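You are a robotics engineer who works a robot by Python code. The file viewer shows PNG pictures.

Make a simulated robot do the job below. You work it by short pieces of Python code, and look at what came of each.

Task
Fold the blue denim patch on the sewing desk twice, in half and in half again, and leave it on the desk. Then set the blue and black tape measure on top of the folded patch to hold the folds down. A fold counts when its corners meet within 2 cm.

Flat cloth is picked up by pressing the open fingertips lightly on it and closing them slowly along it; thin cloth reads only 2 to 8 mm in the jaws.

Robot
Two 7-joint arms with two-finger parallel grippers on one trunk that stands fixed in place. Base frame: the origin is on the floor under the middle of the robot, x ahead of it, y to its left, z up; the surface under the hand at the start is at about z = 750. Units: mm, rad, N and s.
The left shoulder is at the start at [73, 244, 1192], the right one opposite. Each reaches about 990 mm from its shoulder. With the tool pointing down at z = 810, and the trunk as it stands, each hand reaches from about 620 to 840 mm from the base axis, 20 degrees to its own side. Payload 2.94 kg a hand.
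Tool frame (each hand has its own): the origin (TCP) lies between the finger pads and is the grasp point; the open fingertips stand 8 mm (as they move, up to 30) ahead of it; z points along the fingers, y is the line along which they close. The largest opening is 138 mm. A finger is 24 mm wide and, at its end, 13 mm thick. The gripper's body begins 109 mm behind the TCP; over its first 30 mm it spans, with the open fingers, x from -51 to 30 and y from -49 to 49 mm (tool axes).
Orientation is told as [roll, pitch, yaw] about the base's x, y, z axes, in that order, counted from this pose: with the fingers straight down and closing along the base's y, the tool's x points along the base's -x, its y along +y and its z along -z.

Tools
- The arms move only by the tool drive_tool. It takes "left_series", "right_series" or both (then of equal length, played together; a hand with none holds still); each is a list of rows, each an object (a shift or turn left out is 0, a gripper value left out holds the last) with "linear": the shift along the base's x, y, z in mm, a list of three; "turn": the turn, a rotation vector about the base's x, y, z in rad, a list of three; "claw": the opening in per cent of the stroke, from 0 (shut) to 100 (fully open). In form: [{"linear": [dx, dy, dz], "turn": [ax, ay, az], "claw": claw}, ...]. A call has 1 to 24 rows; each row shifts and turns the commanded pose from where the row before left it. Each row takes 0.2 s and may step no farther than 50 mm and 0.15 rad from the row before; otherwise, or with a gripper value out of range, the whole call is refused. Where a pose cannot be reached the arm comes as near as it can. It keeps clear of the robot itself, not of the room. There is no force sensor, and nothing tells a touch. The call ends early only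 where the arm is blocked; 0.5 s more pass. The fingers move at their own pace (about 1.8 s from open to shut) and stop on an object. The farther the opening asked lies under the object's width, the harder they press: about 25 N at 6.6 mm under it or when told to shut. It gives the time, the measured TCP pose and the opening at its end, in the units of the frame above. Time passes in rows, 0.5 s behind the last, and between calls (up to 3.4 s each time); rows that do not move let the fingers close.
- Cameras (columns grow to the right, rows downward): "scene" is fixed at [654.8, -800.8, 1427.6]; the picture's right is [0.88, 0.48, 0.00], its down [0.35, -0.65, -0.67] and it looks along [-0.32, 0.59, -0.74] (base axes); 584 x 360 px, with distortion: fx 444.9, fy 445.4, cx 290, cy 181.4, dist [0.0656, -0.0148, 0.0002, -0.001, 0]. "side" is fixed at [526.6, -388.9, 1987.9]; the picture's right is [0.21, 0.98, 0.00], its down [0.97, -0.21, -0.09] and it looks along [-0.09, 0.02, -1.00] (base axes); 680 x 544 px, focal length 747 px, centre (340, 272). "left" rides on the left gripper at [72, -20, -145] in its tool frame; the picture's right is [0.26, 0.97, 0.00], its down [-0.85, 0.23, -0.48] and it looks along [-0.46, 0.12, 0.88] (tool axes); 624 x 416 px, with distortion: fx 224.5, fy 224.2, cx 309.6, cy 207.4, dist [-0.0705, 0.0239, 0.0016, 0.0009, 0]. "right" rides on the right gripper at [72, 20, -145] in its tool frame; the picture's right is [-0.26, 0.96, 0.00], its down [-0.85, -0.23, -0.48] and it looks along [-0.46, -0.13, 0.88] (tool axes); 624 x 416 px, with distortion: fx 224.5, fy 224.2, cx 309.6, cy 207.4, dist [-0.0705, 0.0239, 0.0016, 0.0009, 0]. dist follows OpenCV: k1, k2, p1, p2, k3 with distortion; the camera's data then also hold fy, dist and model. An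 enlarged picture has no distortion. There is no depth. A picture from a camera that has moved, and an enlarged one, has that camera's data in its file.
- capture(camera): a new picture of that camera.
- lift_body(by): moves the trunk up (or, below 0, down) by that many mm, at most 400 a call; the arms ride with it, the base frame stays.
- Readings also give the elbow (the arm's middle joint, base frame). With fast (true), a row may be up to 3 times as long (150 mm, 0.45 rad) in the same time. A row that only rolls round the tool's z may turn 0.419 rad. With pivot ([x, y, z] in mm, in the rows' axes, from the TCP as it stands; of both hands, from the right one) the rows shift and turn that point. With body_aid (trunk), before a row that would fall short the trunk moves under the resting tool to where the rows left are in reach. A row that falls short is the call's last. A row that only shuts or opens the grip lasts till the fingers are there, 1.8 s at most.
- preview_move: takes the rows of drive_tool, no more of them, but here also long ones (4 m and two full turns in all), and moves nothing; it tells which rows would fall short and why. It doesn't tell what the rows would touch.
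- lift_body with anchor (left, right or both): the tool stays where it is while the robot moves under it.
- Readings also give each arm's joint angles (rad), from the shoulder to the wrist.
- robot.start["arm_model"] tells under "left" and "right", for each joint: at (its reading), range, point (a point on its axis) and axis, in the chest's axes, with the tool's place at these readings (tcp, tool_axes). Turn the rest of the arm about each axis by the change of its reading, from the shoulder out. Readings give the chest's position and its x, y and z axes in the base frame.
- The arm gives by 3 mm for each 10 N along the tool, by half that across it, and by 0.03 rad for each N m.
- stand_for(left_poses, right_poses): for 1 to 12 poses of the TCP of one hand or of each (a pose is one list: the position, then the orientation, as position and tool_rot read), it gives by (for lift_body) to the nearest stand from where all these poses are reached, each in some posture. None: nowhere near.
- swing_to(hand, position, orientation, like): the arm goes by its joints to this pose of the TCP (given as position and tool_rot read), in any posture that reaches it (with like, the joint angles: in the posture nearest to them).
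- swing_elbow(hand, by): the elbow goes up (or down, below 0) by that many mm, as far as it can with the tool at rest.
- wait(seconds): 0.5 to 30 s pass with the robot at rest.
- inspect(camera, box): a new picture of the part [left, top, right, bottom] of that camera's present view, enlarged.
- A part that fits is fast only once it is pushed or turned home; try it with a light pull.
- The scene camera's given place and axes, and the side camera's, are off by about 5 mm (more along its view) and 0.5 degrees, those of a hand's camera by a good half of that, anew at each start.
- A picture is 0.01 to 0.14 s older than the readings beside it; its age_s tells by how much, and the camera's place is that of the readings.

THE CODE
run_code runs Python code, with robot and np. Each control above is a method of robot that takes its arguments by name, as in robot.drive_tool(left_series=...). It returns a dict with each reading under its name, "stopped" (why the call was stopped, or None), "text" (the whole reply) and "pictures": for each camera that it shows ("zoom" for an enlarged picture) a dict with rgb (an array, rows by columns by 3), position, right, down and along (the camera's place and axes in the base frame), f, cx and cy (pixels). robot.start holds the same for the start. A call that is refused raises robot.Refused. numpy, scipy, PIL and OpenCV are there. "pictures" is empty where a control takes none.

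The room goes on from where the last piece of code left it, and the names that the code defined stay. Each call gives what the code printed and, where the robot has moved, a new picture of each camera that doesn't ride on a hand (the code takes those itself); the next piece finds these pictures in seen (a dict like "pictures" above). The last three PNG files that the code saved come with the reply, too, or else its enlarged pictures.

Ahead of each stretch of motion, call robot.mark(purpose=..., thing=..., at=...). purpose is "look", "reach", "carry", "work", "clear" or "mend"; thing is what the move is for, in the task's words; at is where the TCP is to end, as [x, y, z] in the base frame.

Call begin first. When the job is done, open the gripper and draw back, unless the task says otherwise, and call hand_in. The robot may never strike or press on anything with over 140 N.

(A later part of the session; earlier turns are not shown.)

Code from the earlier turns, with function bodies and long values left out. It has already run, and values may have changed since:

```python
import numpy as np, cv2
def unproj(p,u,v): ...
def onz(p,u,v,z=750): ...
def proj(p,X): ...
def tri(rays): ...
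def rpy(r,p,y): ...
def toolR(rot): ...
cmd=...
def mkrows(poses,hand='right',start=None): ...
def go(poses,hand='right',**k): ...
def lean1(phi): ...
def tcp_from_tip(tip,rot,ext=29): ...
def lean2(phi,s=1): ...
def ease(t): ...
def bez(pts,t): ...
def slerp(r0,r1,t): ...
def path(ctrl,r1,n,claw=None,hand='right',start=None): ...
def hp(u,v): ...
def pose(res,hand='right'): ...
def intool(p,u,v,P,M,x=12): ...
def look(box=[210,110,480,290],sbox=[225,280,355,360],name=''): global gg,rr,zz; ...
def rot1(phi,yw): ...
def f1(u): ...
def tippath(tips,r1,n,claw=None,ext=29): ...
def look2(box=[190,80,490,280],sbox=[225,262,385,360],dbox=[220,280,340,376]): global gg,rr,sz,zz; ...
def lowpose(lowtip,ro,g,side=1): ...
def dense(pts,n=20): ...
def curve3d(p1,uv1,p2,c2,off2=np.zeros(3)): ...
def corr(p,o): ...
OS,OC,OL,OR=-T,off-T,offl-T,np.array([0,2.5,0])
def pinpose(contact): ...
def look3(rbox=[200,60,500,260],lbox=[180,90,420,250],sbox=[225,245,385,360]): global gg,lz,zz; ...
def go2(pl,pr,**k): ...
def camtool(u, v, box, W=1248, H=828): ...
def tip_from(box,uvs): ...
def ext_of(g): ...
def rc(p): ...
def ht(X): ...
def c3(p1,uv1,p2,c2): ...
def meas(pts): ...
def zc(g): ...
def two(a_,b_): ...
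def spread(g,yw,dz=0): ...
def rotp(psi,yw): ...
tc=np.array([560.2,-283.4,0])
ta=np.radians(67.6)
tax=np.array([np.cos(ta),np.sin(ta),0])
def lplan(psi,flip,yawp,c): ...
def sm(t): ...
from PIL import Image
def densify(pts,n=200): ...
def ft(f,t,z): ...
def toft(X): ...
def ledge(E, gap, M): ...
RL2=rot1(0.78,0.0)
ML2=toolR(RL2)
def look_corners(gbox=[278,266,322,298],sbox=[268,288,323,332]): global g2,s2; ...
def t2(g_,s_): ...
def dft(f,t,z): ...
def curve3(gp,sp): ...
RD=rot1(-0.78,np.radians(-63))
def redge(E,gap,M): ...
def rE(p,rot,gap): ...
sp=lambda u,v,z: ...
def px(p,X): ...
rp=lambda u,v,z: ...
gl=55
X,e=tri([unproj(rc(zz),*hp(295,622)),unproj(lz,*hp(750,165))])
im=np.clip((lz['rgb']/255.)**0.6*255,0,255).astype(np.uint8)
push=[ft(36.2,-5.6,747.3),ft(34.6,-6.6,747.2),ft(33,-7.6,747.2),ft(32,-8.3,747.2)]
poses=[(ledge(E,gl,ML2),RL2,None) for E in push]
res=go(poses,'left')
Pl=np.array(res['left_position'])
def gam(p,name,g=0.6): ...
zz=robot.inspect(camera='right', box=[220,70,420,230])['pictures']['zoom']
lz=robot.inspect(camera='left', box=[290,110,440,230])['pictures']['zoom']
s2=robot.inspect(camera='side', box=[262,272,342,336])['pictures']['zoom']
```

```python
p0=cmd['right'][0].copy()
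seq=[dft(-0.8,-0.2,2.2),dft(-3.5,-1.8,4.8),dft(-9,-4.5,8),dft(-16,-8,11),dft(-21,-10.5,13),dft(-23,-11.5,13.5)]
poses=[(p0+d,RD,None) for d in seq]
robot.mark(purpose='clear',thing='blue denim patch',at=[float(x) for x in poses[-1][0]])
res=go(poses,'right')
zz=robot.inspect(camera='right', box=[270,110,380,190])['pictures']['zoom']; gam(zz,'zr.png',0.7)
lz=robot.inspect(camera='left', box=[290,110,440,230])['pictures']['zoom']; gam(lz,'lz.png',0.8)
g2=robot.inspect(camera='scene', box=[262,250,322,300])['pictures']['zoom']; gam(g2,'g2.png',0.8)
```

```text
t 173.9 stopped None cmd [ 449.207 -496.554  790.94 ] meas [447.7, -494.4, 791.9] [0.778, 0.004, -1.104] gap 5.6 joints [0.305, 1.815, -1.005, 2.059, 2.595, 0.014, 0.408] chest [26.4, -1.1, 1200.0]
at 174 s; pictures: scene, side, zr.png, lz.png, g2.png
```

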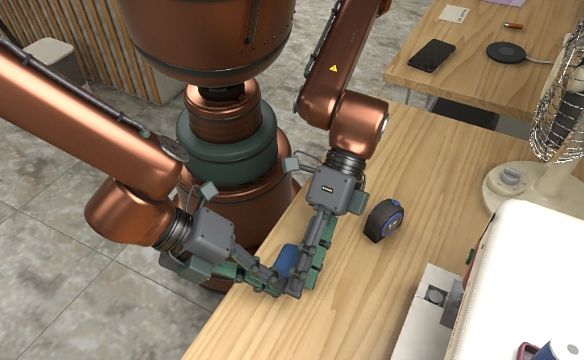

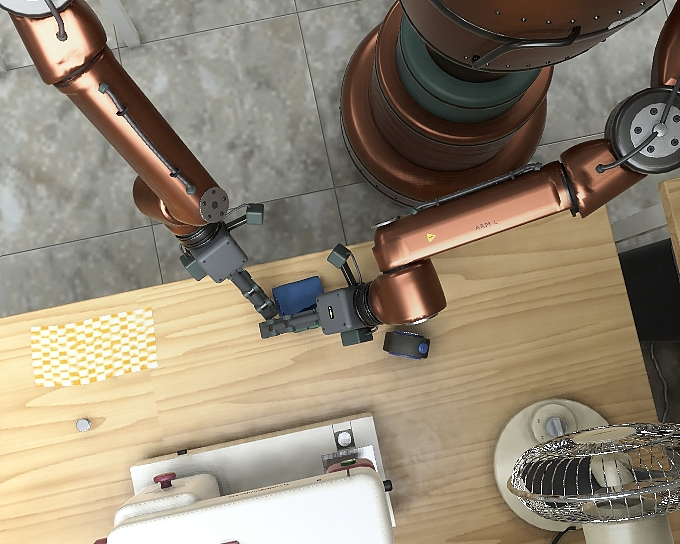

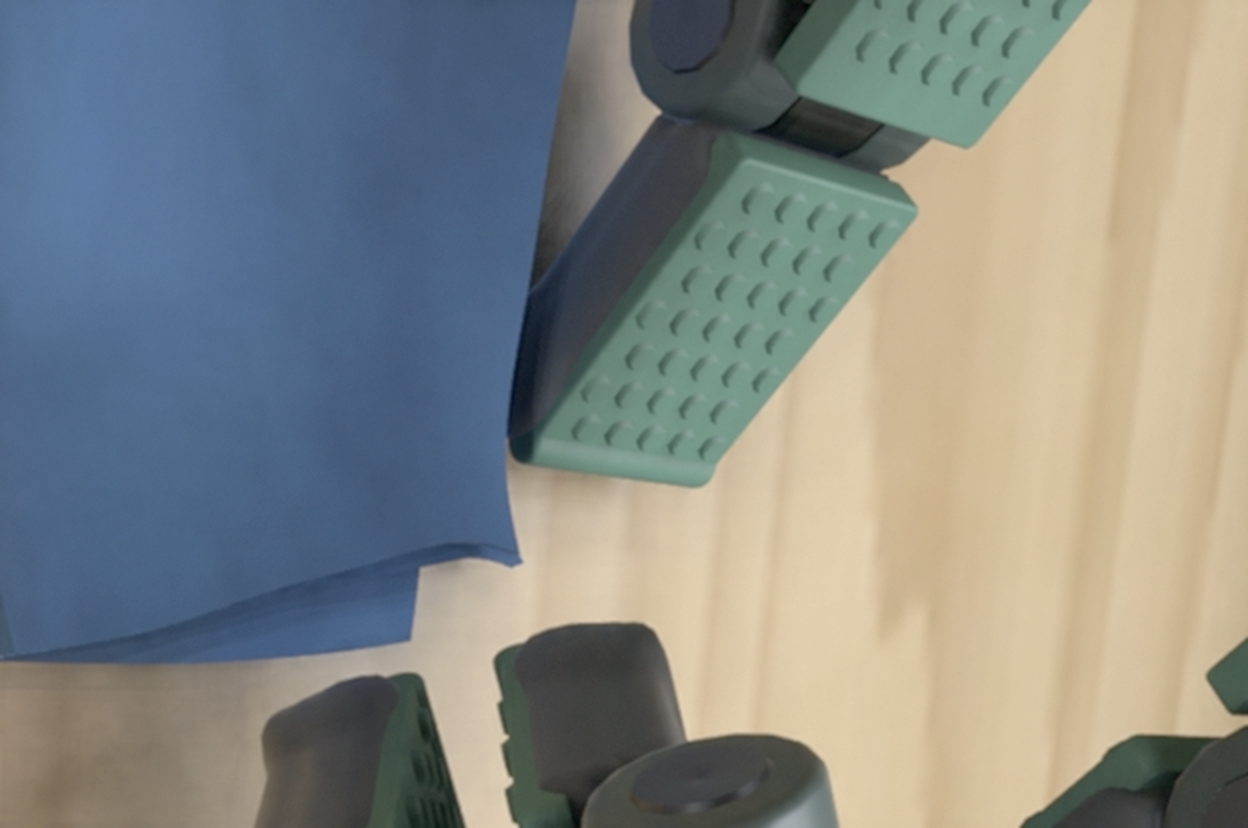

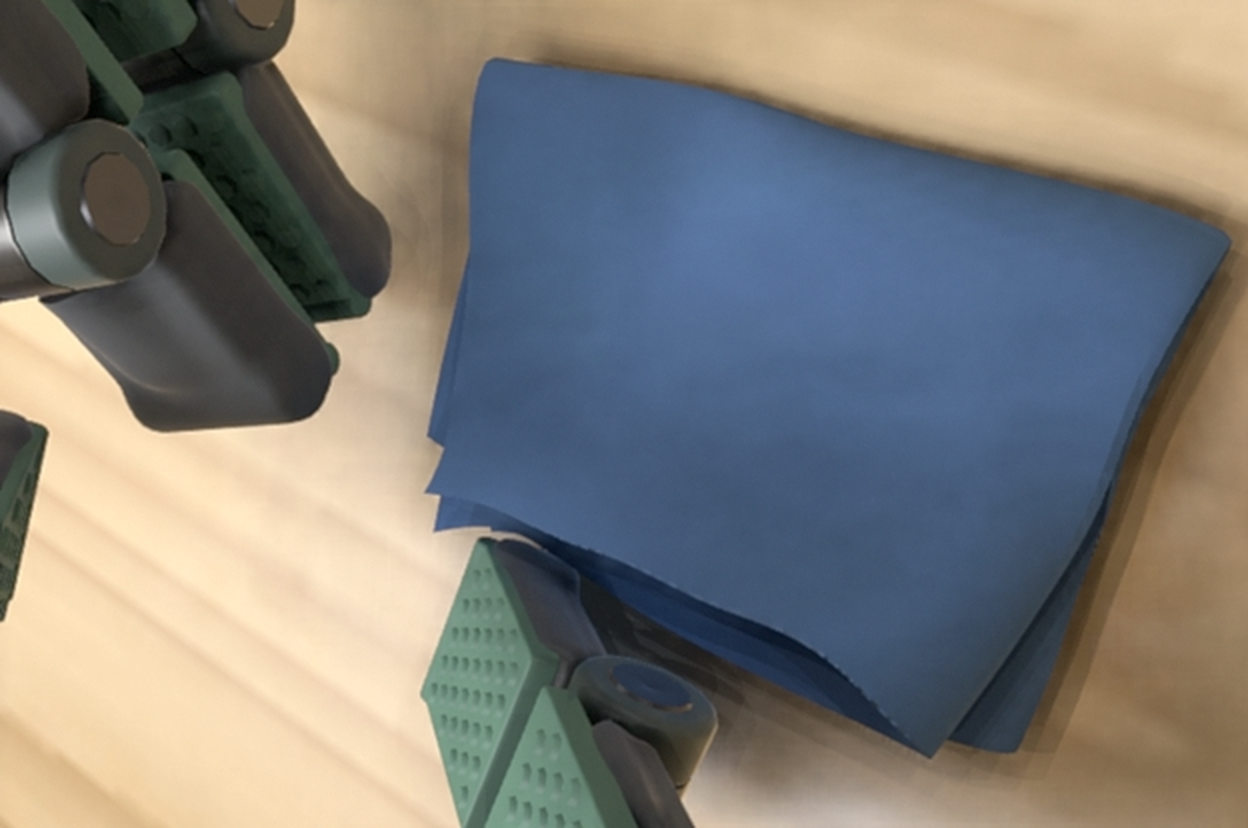

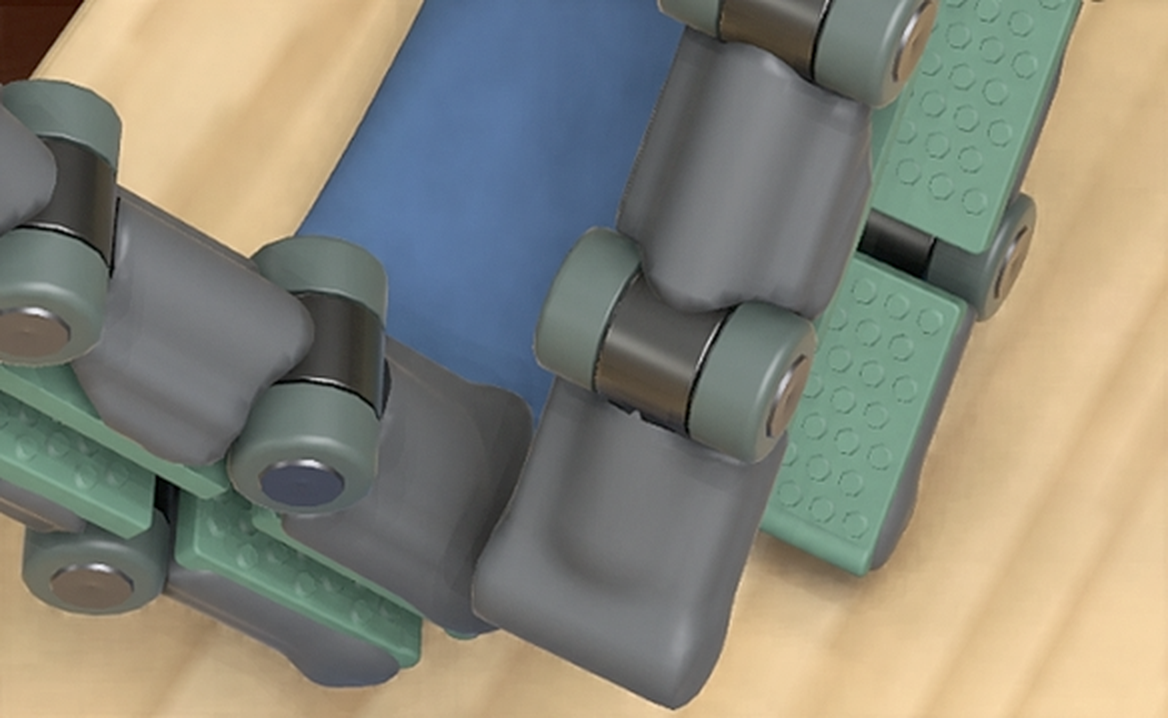

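```python
lz2=robot.inspect(camera='left', box=[330,165,370,195])['pictures']['zoom']; gam(lz2,'lz.png',0.7)
lp=lambda u,v,z,p=None: toft(onz(p or lz,*hp(u,v),z))
rp=lambda u,v,z: toft(onz(rc(zz),*hp(u,v),z))
print('D',lp(428,436,751.5),rp(411,640,751.5))
print('C',[lp(491,531,z) for z in (751.5,753,756)])
print('B',[lp(435,531,z) for z in (753,757,761)],[rp(513,566,z) for z in (753,757,761)])
print('A',[lp(425,492,z) for z in (757,761,765)],[rp(522,562,z) for z in (757,761,765)])
print('left finger tip corner',toft(Pl+ML2[:,2]*29.8+ML2[:,1]*27.8+ML2[:,0]*12),px(lz,Pl+ML2[:,2]*29.8+ML2[:,1]*27.8+ML2[:,0]*12),px(rc(zz),Pl+ML2[:,2]*29.8+ML2[:,1]*27.8+ML2[:,0]*12))
```

```text
D [ 13.9 -28.7 751.5] [ 12.2 -28.3 751.5]
C [array([ 22.6, -15.8, 751.5]), array([ 22.1, -14.9, 753. ]), array([ 21.1, -13.1, 756. ])]
B [array([ 25.1, -23.2, 753. ]), array([ 23.7, -20.6, 757. ]), array([ 22.2, -18. , 761. ])] [array([ 23.8, -22.2, 753. ]), array([ 20. , -21.9, 757. ]), array([ 16.1, -21.5, 761. ])]
A [array([ 19.4, -23.4, 757. ]), array([ 18. , -20.8, 761. ]), array([ 16.7, -18.1, 765. ])] [array([ 21.1, -21.6, 757. ]), array([ 17.3, -21.2, 761. ]), array([ 13.4, -20.9, 765. ])]
left finger tip corner [ 17.8 -14.2 757.1] [485. 504.] [495. 481.]
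at 174 s; pictures: lz.png
```

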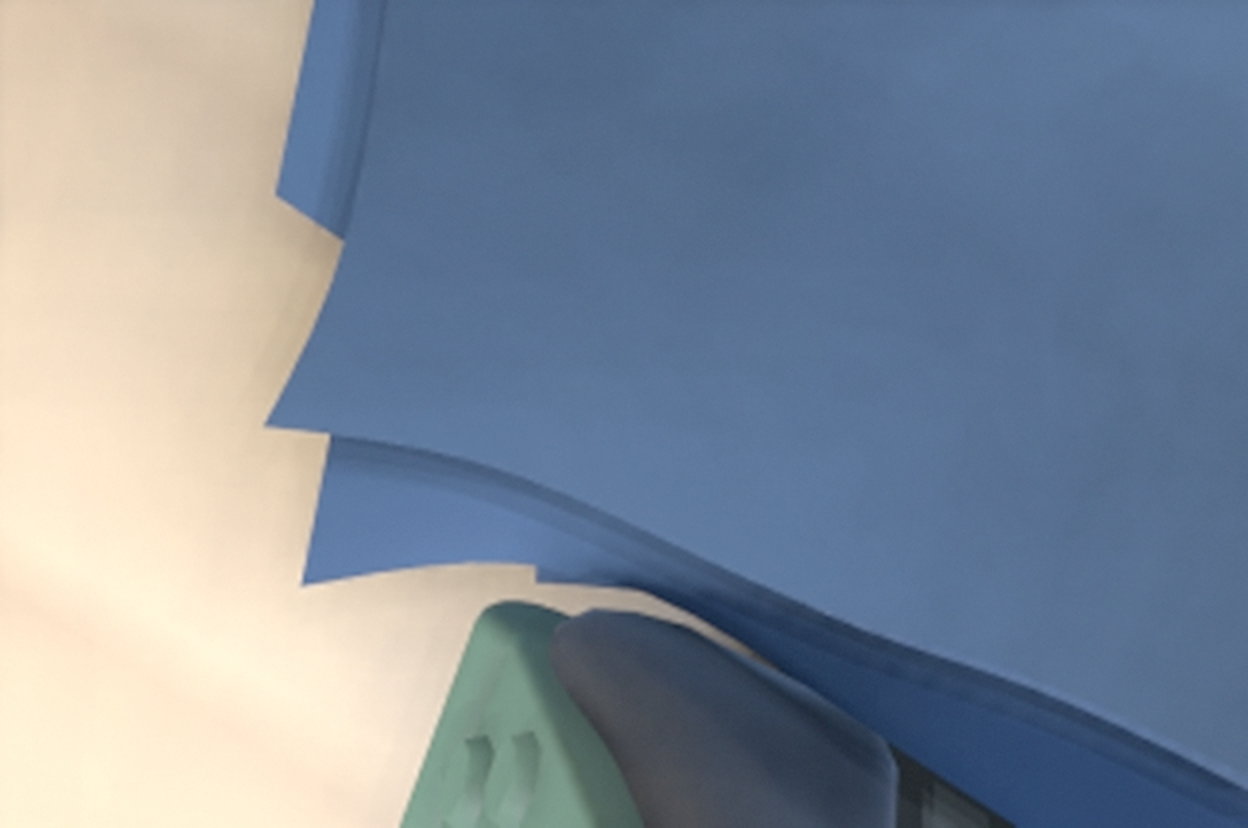

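```python
poses=path([ledge(ft(52,-6,749.5),gl,ML2),ledge(ft(60,8,775),gl,ML2),ledge(ft(60,62,795),gl,ML2)],RL2,9,hand='left')
for p in poses: print(toft(p[0]+ML2[:,2]*ext_of(gl)+ML2[:,1]*(gl/2+13)))
robot.mark(purpose='reach',thing='blue and black tape measure',at=[float(x) for x in poses[-1][0]])
res=go(poses,'left')
zz=robot.inspect(camera='right', box=[270,110,380,190])['pictures']['zoom']; gam(zz,'zr.png',0.7)
g2=robot.inspect(camera='scene', box=[262,238,332,300])['pictures']['zoom']; gam(g2,'g2.png',0.8)
s2=robot.inspect(camera='side', box=[258,268,338,332])['pictures']['zoom']; gam(s2,'s2.png',0.8)
```

```text
[ 33.8  -8.1 747.5]
[ 38.5  -7.  748.9]
[ 44.8  -3.9 752.8]
[ 50.9   2.5 759.9]
[ 55.6  13.6 769.4]
[ 58.4  28.6 779.4]
[ 59.7  44.6 787.8]
[ 60.   57.2 793.2]
[ 60.  62. 795.]
t 176.1 stopped None cmd [ 512.109 -386.813  844.668] meas [510.5, -385.6, 847.3] [-0.78, -0.008, 0.003] gap 55.2 joints [1.52, 0.038, -1.583, 1.306, 1.401, -0.478, 1.623] chest [26.5, -0.9, 1199.2]
at 176 s; pictures: scene, side, zr.png, g2.png, s2.png
```

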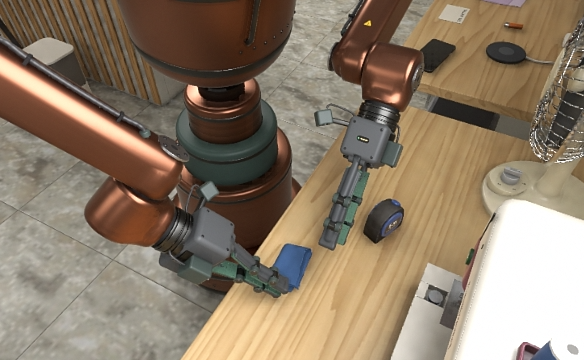

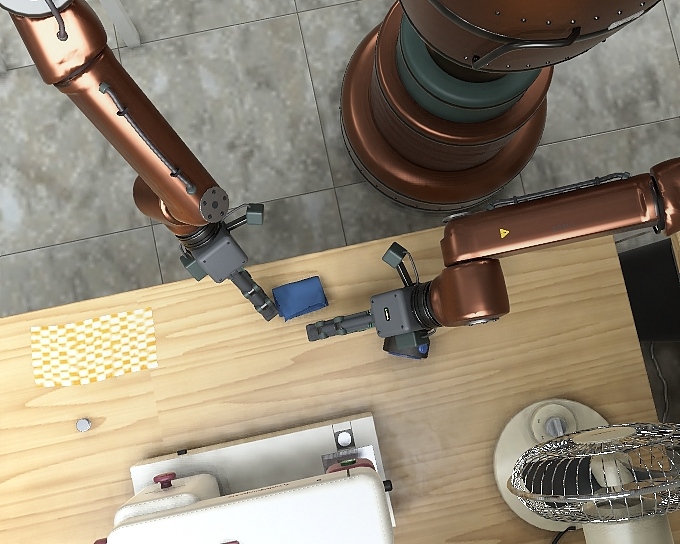

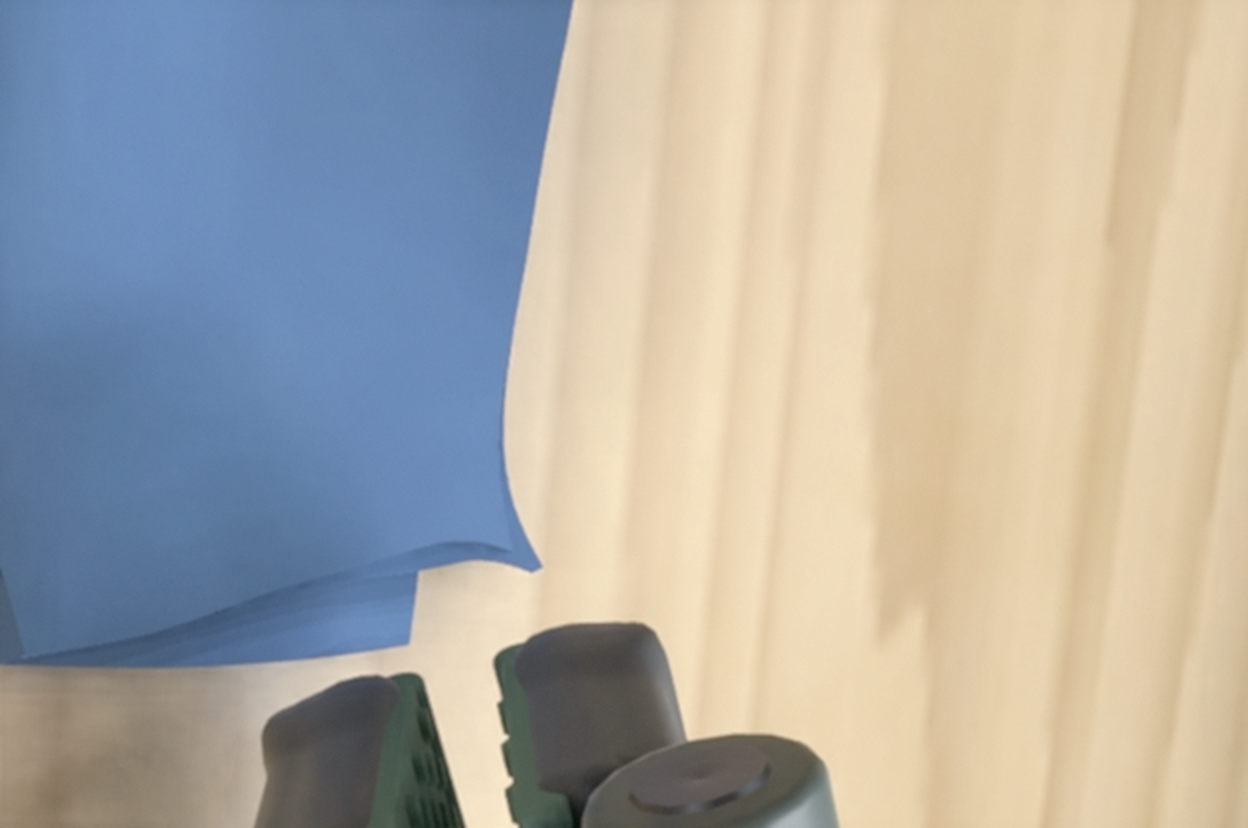

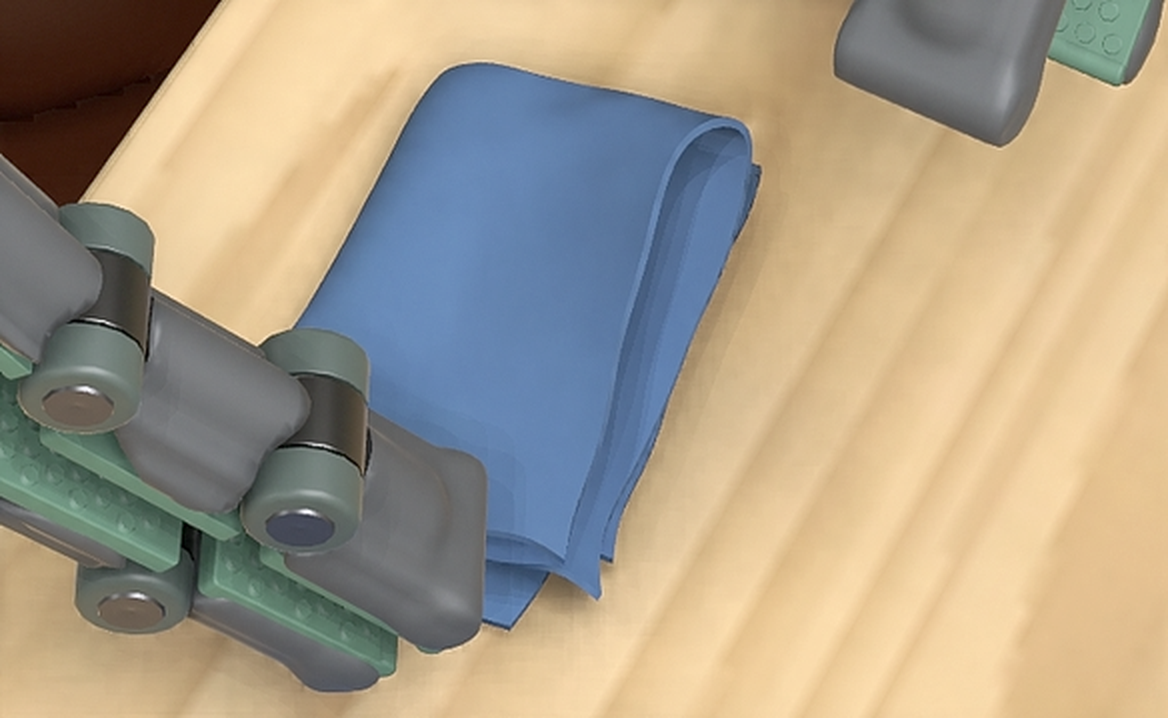

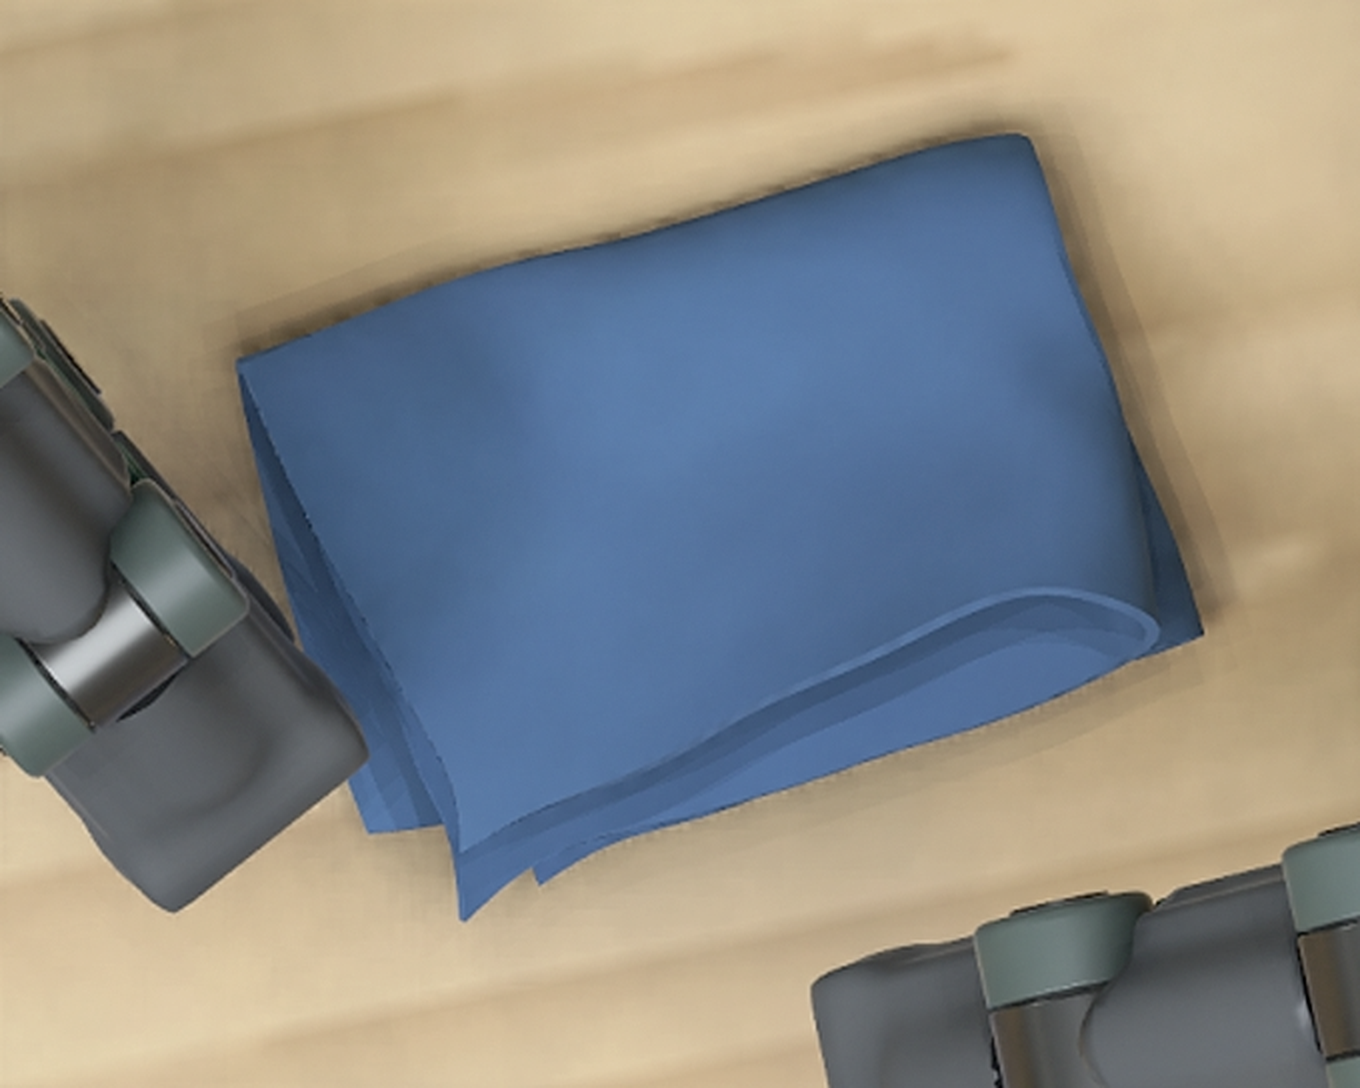

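```python
cs={}
for n,g_,s_ in [('A',(567,560),(461,853)),('B',(599,599),(463,921)),('C',(612,560),(540,885)),('D',(511,627),(368,833)),('fA',(748,135),(1158,635)),('fD',(759,168),(1203,633))]:
    cs[n],e=t2(g_,s_); print(n,cs[n],e)
for a,b in ['AB','DC','AD','BC','AC','BD',('fA','fD')]: print(a,b,np.linalg.norm(cs[a]-cs[b]).round(1),cs[a]-cs[b])
sp=lambda u,v,z: toft(onz(corr(s2,OS),*hp(u,v),z))
print('crease',sp(238,360,760),sp(1028,137,760))
print('tube top',t2((700,122),(1040,590)))
```

```text
A [ 14.  -21.2 760.8] 0.1
B [ 19.9 -23.4 757.2] 0.3
C [ 18.9 -15.4 754.3] 0.3
D [  8.8 -29.7 752.3] 0.1
fA [ 16.2  49.1 772. ] 0.4
fD [ 16.9  53.3 757.7] 0.2
A B 7.3 [-5.9  2.2  3.6]
D C 17.6 [-10.1 -14.3  -2. ]
A D 13.1 [5.2 8.5 8.5]
B C 8.6 [ 1.  -8.   2.9]
A C 10.0 [-4.9 -5.8  6.5]
B D 13.7 [11.1  6.3  4.9]
fA fD 14.9 [-0.7 -4.2 14.3]
crease [-38.1 -26.5 760. ] [-33.8  52.8 760. ]
tube top (array([ 10.2,  40.2, 784.9]), np.float64(0.7))
at 176 s; pictures: none, as the robot has not moved
```

```python
gg=robot.inspect(camera='scene', box=[345,190,425,250])['pictures']['zoom']; gam(gg,'g1.png',0.7)
l=robot.capture(camera='left')['pictures']['left']; gam(l,'l.png',0.8)
for nm,X in [('centre base',tc+[0,0,750]),('-end',tc-tax*36+[0,0,750]),('+end',tc+tax*36+[0,0,750]),('top',tc+[0,0,815])]:
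    print(nm,px(corr(gg,OC),X))
```

```text
centre base [540. 486.]
-end [378. 607.]
+end [696. 370.]
top [607. 224.]
at 176 s; pictures: g1.png, l.png
```

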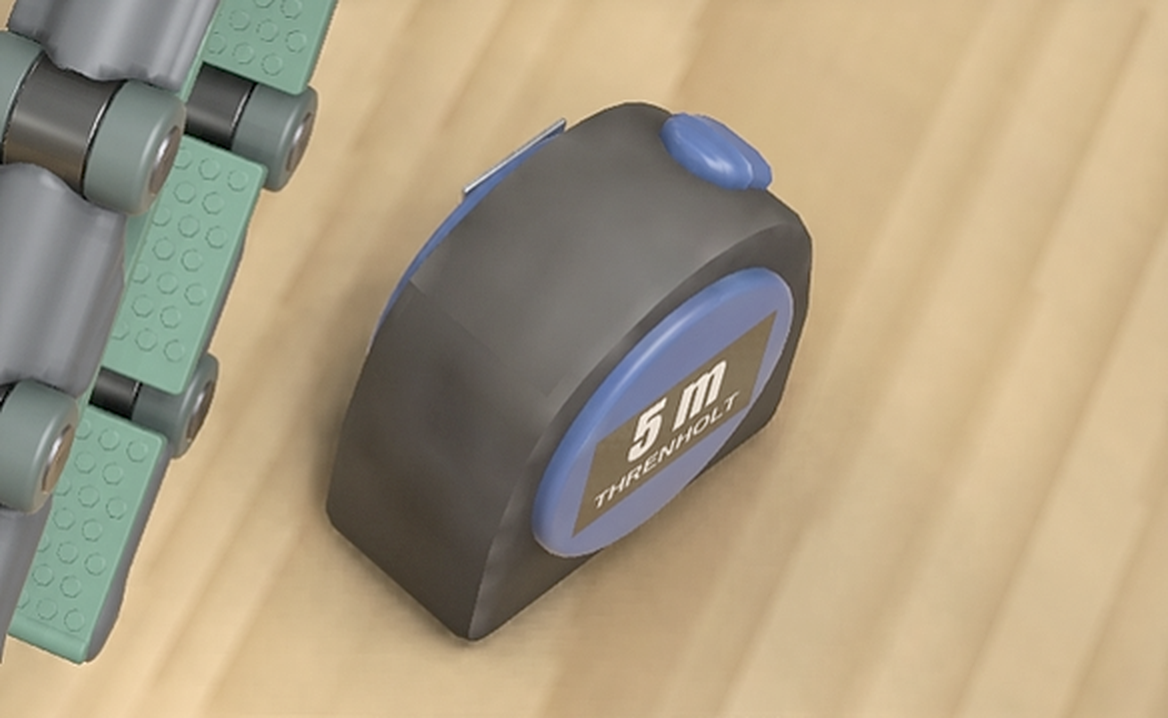

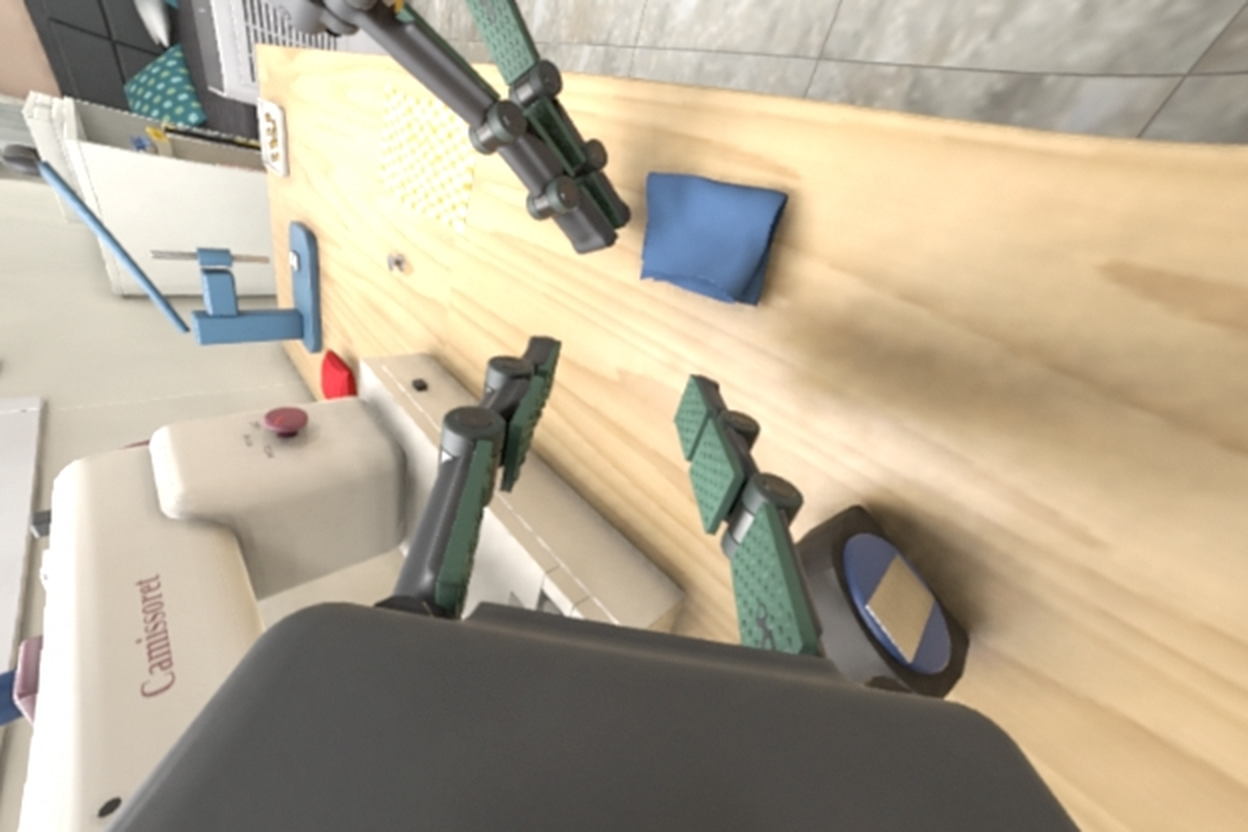

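```python
Rg=rotp(0.5,ta); Mg=toolR(Rg); print(Mg)
padc=tc+tax*2+np.array([0,0,794.])
g_tcp=padc-Mg[:,2]*15; print(g_tcp)
pre=g_tcp+[0,0,58]
pl=path([cmd['left'][0]+[5,20,55],pre+[-8,-15,40],pre],Rg,14,claw=70/1.382,hand='left')
nax=np.array([tax[1],-tax[0],0])
def tape_clear(p,rot,gap):
    M=toolR(rot); dm=1e9
    for s in (-1,1):
        for a in (-12,12):
            for b in (gap/2,gap/2+13,gap/2+20):
                for c in (30,15,0,-20,-50):
                    if b>gap/2+13 and c>5: continue
                    X=p+M[:,0]*a+M[:,1]*s*b+M[:,2]*c
                    d=np.array([abs((X-tc)@tax)-36,abs((X-tc)@nax)-20,X[2]-817])
                    dm=min(dm,np.linalg.norm(np.maximum(d,0)))
    return dm
print([round(tape_clear(p[0],p[1],70)) for p in pl])
RR=RD
pr=path([cmd['right'][0]+[-10,-10,45],np.array([410,-545,900.])],RR,14,hand='right')
pr=[(p[0],p[1],(80/1.382 if i>=7 else None)) for i,p in enumerate(pr)]
rows=mkrows(pl,'left'); print(max(np.linalg.norm(r['turn']) for r in rows))
Rp=rotp(0.5,np.radians(95)); Mp=toolR(Rp); t_=np.array([np.cos(np.radians(95)),np.sin(np.radians(95)),0])
p_tcp=ft(1.0,18,801.)+t_*2-Mp[:,2]*15; print(p_tcp)
pv=robot.preview_move(left_series=mkrows(pl+[(g_tcp,Rg),(g_tcp+[0,0,50],Rg),(p_tcp+[0,0,45],Rp),(p_tcp,Rp),(p_tcp+t_*30+[0,0,80],Rp)],'left'))
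print(pv['text'])
pv=robot.preview_move(right_series=mkrows(pr,'right')); print(pv['text'])
```

```text
[[-0.334 -0.925 -0.183]
 [-0.811  0.381 -0.443]
 [ 0.479 -0.    -0.878]]
[ 563.703 -274.902  807.164]
[24, 24, 27, 27, 31, 25, 26, 31, 32, 30, 27, 24, 23, 22]
0.14429518555932544
[ 458.11  -420.684  814.164]
every row is in reach
every row is in reach
at 176 s; pictures: scene, side
```

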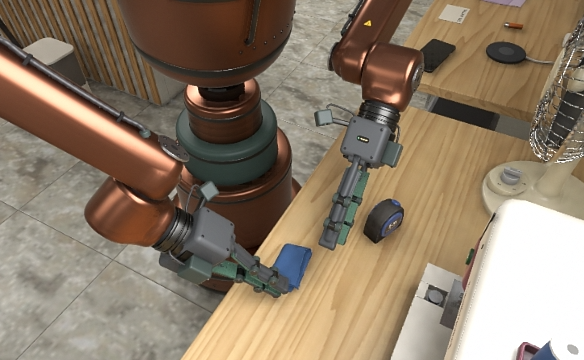

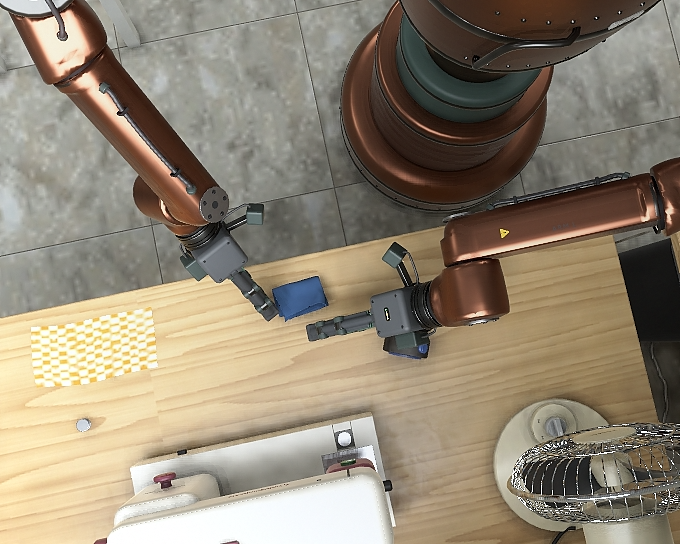

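```python
robot.mark(purpose='reach',thing='blue and black tape measure',at=[float(x) for x in g_tcp])
res=go2(pl,pr)
l=robot.capture(camera='left')['pictures']['left']; gam(l,'l.png',0.8)
lz=robot.inspect(camera='left', box=[210,110,430,300])['pictures']['zoom']; gam(lz,'lz.png',0.7)
for nm,X in [('centre top',tc+[0,0,815]),('-end L',tc-tax*36+nax*15+[0,0,750]),('-end R',tc-tax*36-nax*15+[0,0,750])]:
    print(nm,px(lz,X))
```

```text
t 179.4 stopped None chest [26.7, -1.5, 1202.8]
left cmd [ 563.703 -274.902  865.164] meas [561.5, -273.1, 866.2] [-0.002, 0.496, 1.18] gap 70.3 [1.595, 0.105, -1.433, 1.094, 1.894, -1.018, 2.351]
right cmd [ 410. -545.  900.] meas [407.8, -543.6, 900.7] [0.78, 0.002, -1.108] gap 79.5 [-1.168, 1.517, 0.724, 2.145, 1.916, -0.379, 0.998]
centre top [551. 363.]
-end L [509. 242.]
-end R [608. 268.]
at 179 s; pictures: scene, side, l.png, lz.png
```

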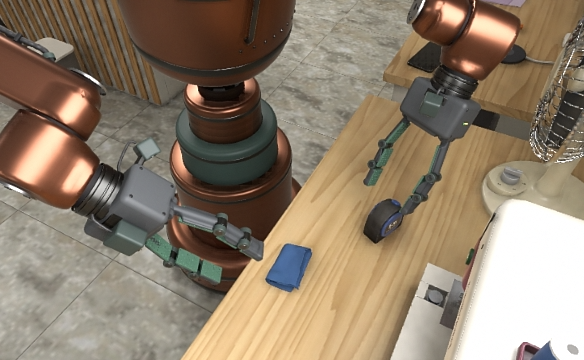

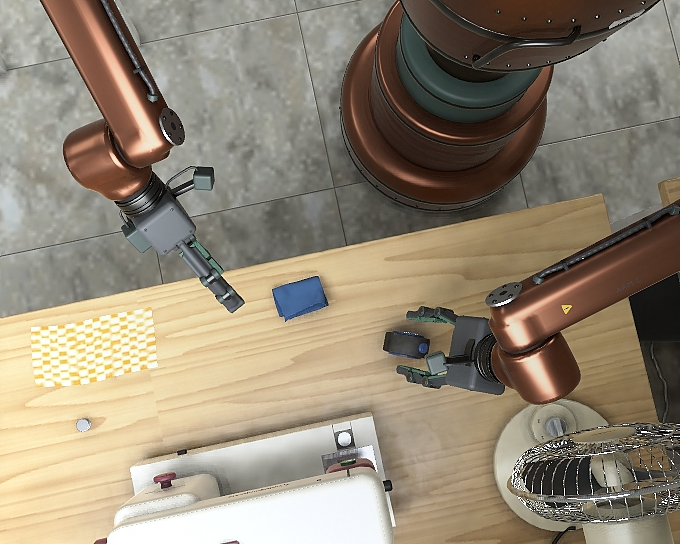

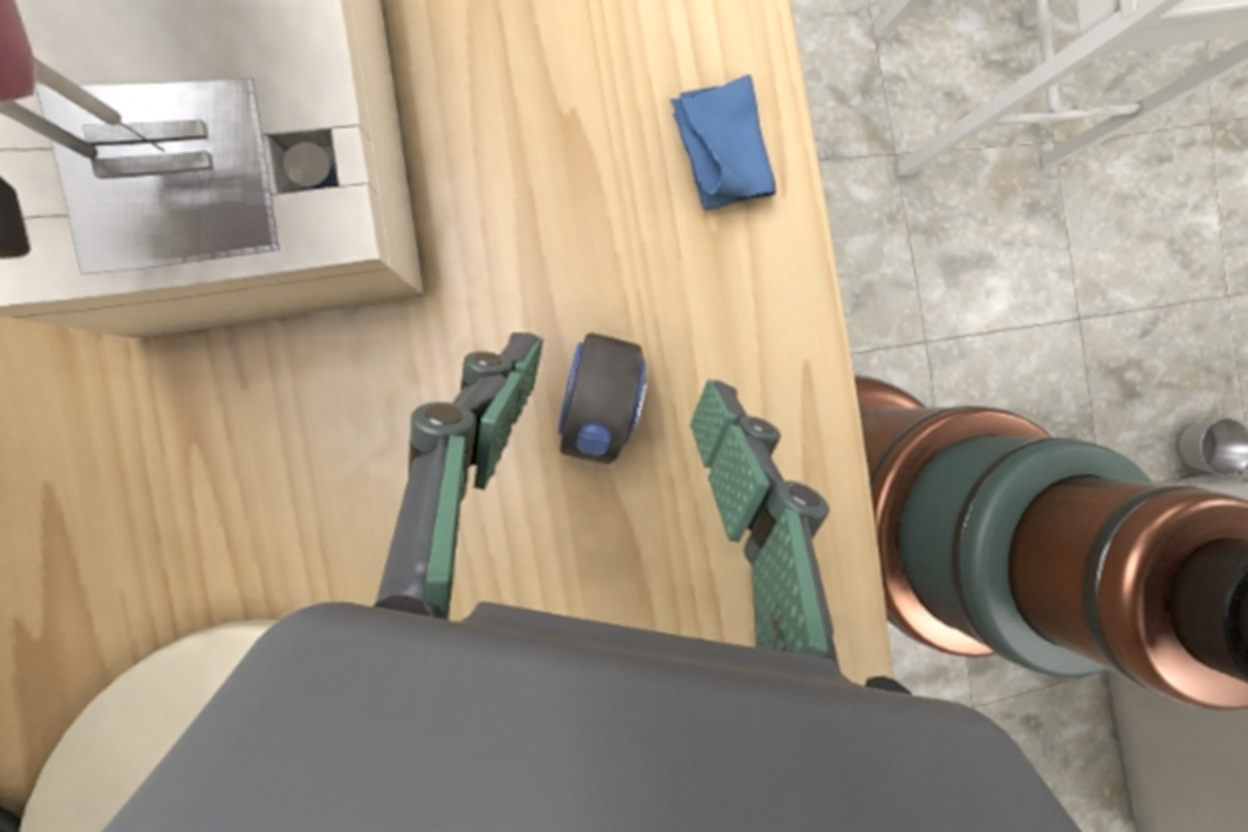

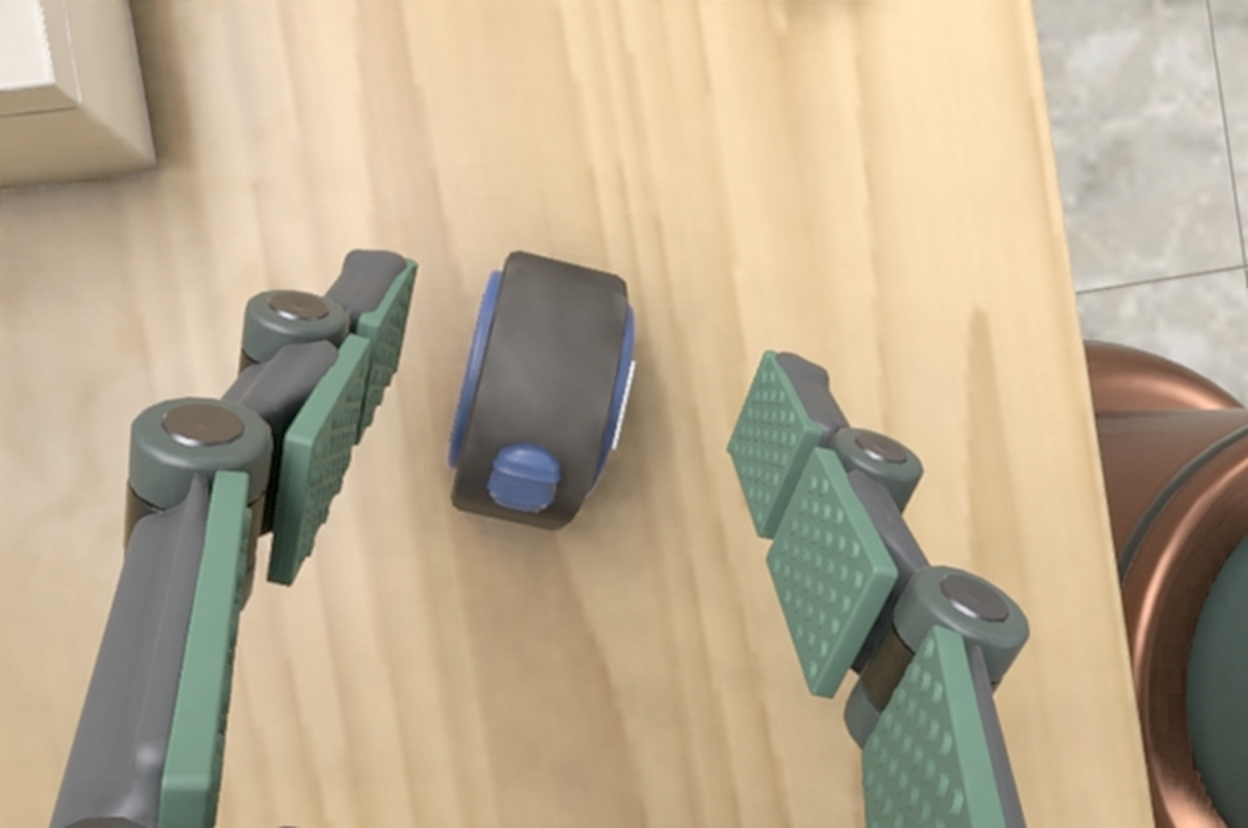

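```python
g_tcp2=g_tcp+nax*1.5+[0,0,-0.8]
poses=path([g_tcp2],Rg,7,hand='left')
poses=[(p[0],p[1],(56/1.382 if i>=3 else None)) for i,p in enumerate(poses)]
poses+=[(g_tcp2,Rg,None),(g_tcp2,Rg,29/1.382),(g_tcp2,Rg,None)]
robot.mark(purpose='reach',thing='blue and black tape measure',at=[float(x) for x in g_tcp2])
res=go(poses,'left')
lz=robot.inspect(camera='left', box=[210,110,430,300])['pictures']['zoom']; gam(lz,'lz.png',0.7)
gg=robot.inspect(camera='scene', box=[335,175,435,250])['pictures']['zoom']; gam(gg,'g1.png',0.7)
```

```text
t 182.1 stopped None cmd [ 565.089 -275.474  806.364] meas [562.2, -274.7, 807.2] [-0.001, 0.494, 1.182] gap 31.8 joints [1.508, 0.03, -1.447, 0.976, 1.852, -0.993, 2.276] chest [27.0, -1.7, 1202.7]
at 182 s; pictures: scene, side, lz.png, g1.png
```

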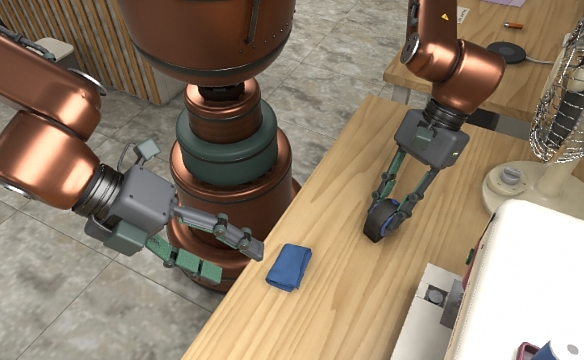

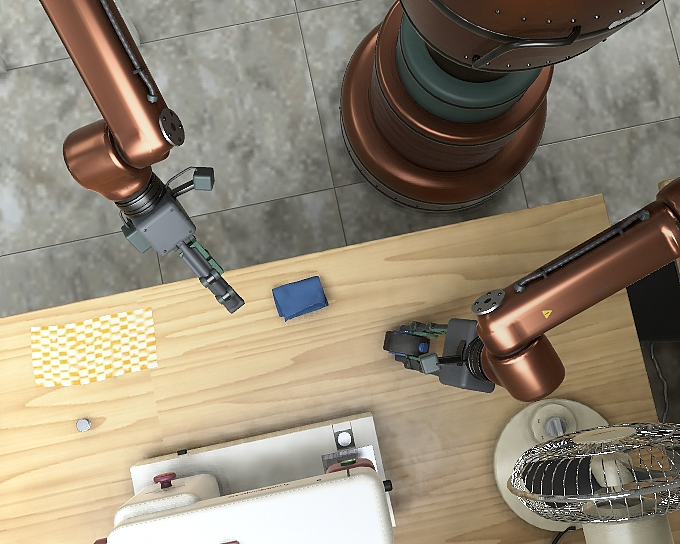

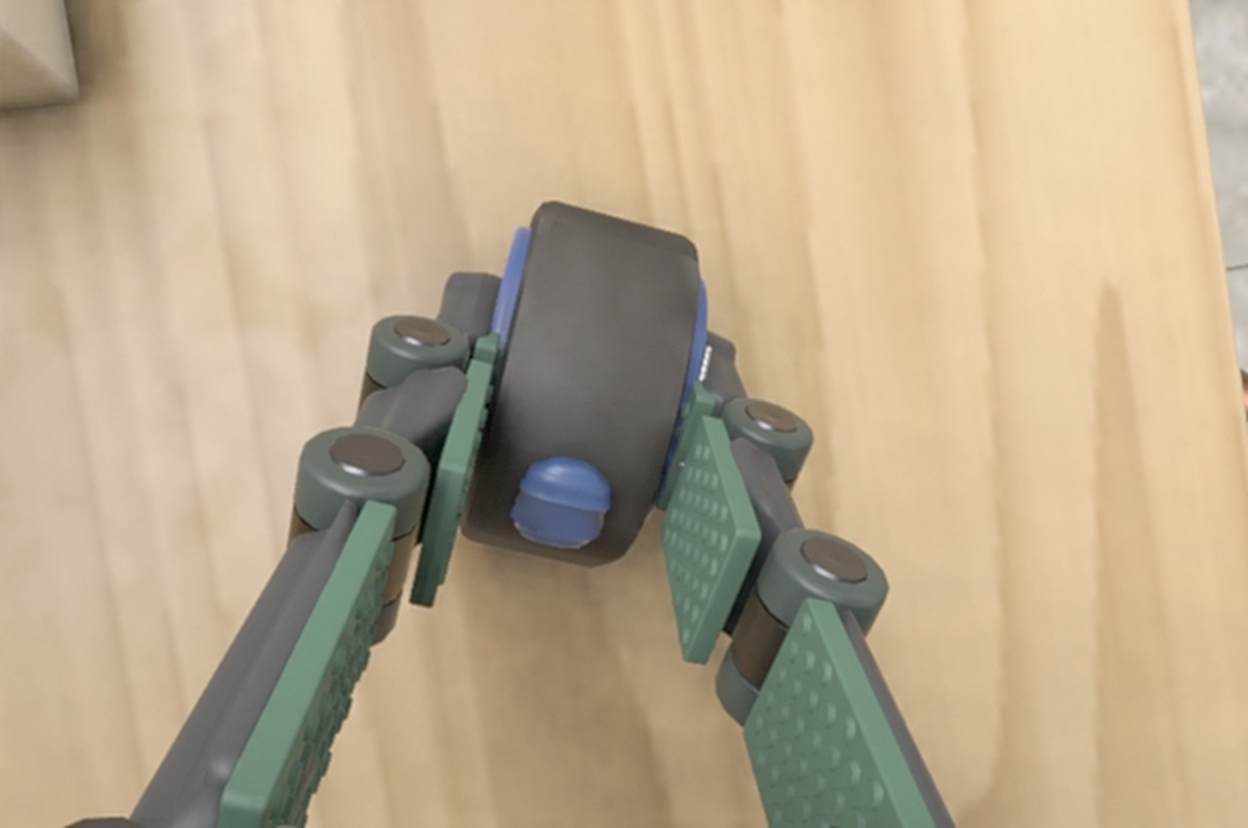

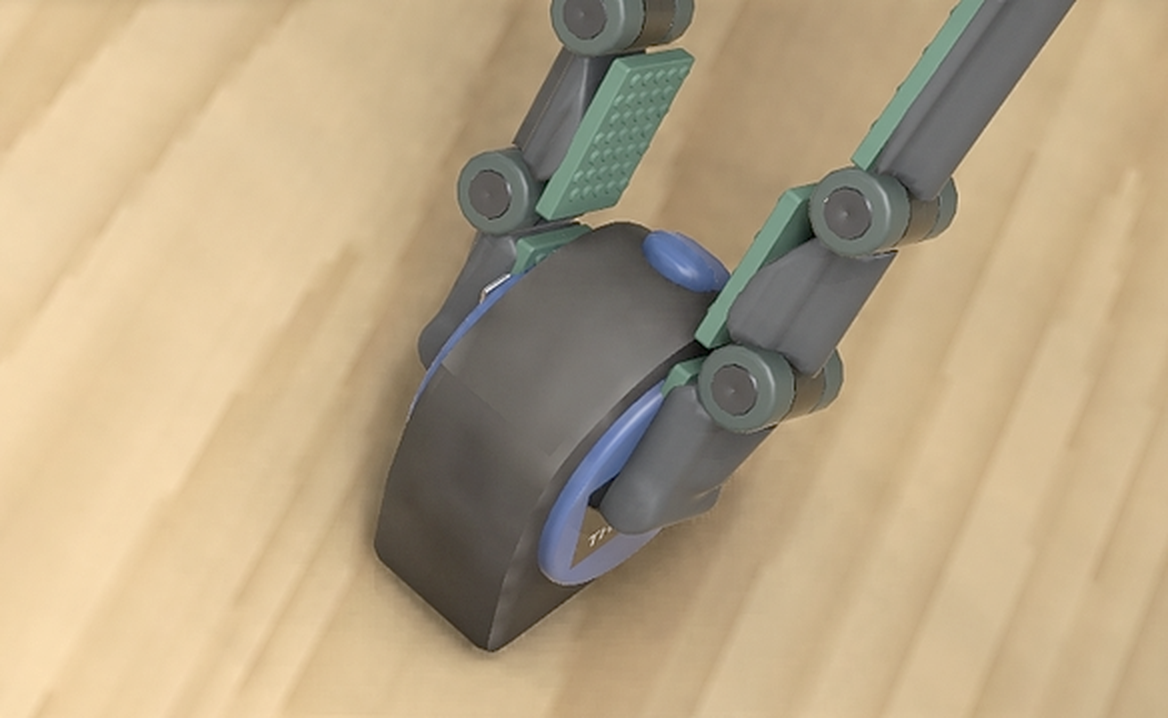

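```python
Pg=np.array(res['left_position'])
off_tool=Mg.T@(tc+[0,0,750]-Pg); print(off_tool)
base_t=ft(1.0,19,792)
hov=base_t-Mp@off_tool+[1.8,-1.4,-0.9]
p0=cmd['left'][0].copy()
poses=[(p0,Rg,23/1.382)]+path([p0+[0,0,70],hov+[25,40,22],hov],Rp,14,hand='left')
for p in poses: print(np.round(p[0]+toolR(p[1])@off_tool,1),toft(p[0]+toolR(p[1])@off_tool))
robot.mark(purpose='carry',thing='blue and black tape measure',at=[float(x) for x in hov+[0,0,-35]])
res=go(poses,'left')
lz=robot.inspect(camera='left', box=[210,90,430,280])['pictures']['zoom']; gam(lz,'lz.png',0.7)
g2=robot.inspect(camera='scene', box=[250,205,340,300])['pictures']['zoom']; gam(g2,'g2.png',0.8)
s2=robot.inspect(camera='side', box=[258,268,338,332])['pictures']['zoom']; gam(s2,'s2.png',0.8)
```

```text
[-19.695  -1.466  54.419]
[ 563.1 -284.2  749.2] [122.2 149.9 749.2]
[ 563.1 -284.2  751.8] [122.2 149.8 751.8]
[ 562.7 -285.   759. ] [121.7 149.1 759. ]
[ 560.8 -287.8  769.4] [119.4 146.5 769.4]
[ 556.1 -294.5  781. ] [114.  140.5 781. ]
[ 547.8 -306.   791.7] [104.3 130.1 791.7]
[ 535.8 -322.4  799.8] [ 90.4 115.3 799.8]
[ 521.2 -342.5  804.6] [ 73.5  97.1 804.6]
[ 505.7 -364.   806. ] [ 55.5  77.6 806. ]
[ 491.1 -384.5  804.6] [ 38.5  59.1 804.6]
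[ 479.  -401.9  801.4] [ 24.4  43.2 801.4]
[ 470.2 -415.1  797.7] [ 14.   31.2 797.7]
[ 464.5 -423.9  794.2] [  7.3  23.2 794.2]
[ 461.5 -428.7  791.9] [  3.7  18.8 791.9]
[ 460.6 -430.2  791.1] [  2.6  17.4 791.1]
t 185.9 stopped None cmd [ 458.361 -421.603  848.3  ] meas [456.5, -419.4, 848.4] [0.0, 0.496, 1.658] gap 31.8 joints [2.149, -0.321, -2.04, 1.08, 2.471, -0.384, 3.03] chest [26.4, -1.1, 1202.7]
at 186 s; pictures: scene, side, lz.png, g2.png, s2.png
```

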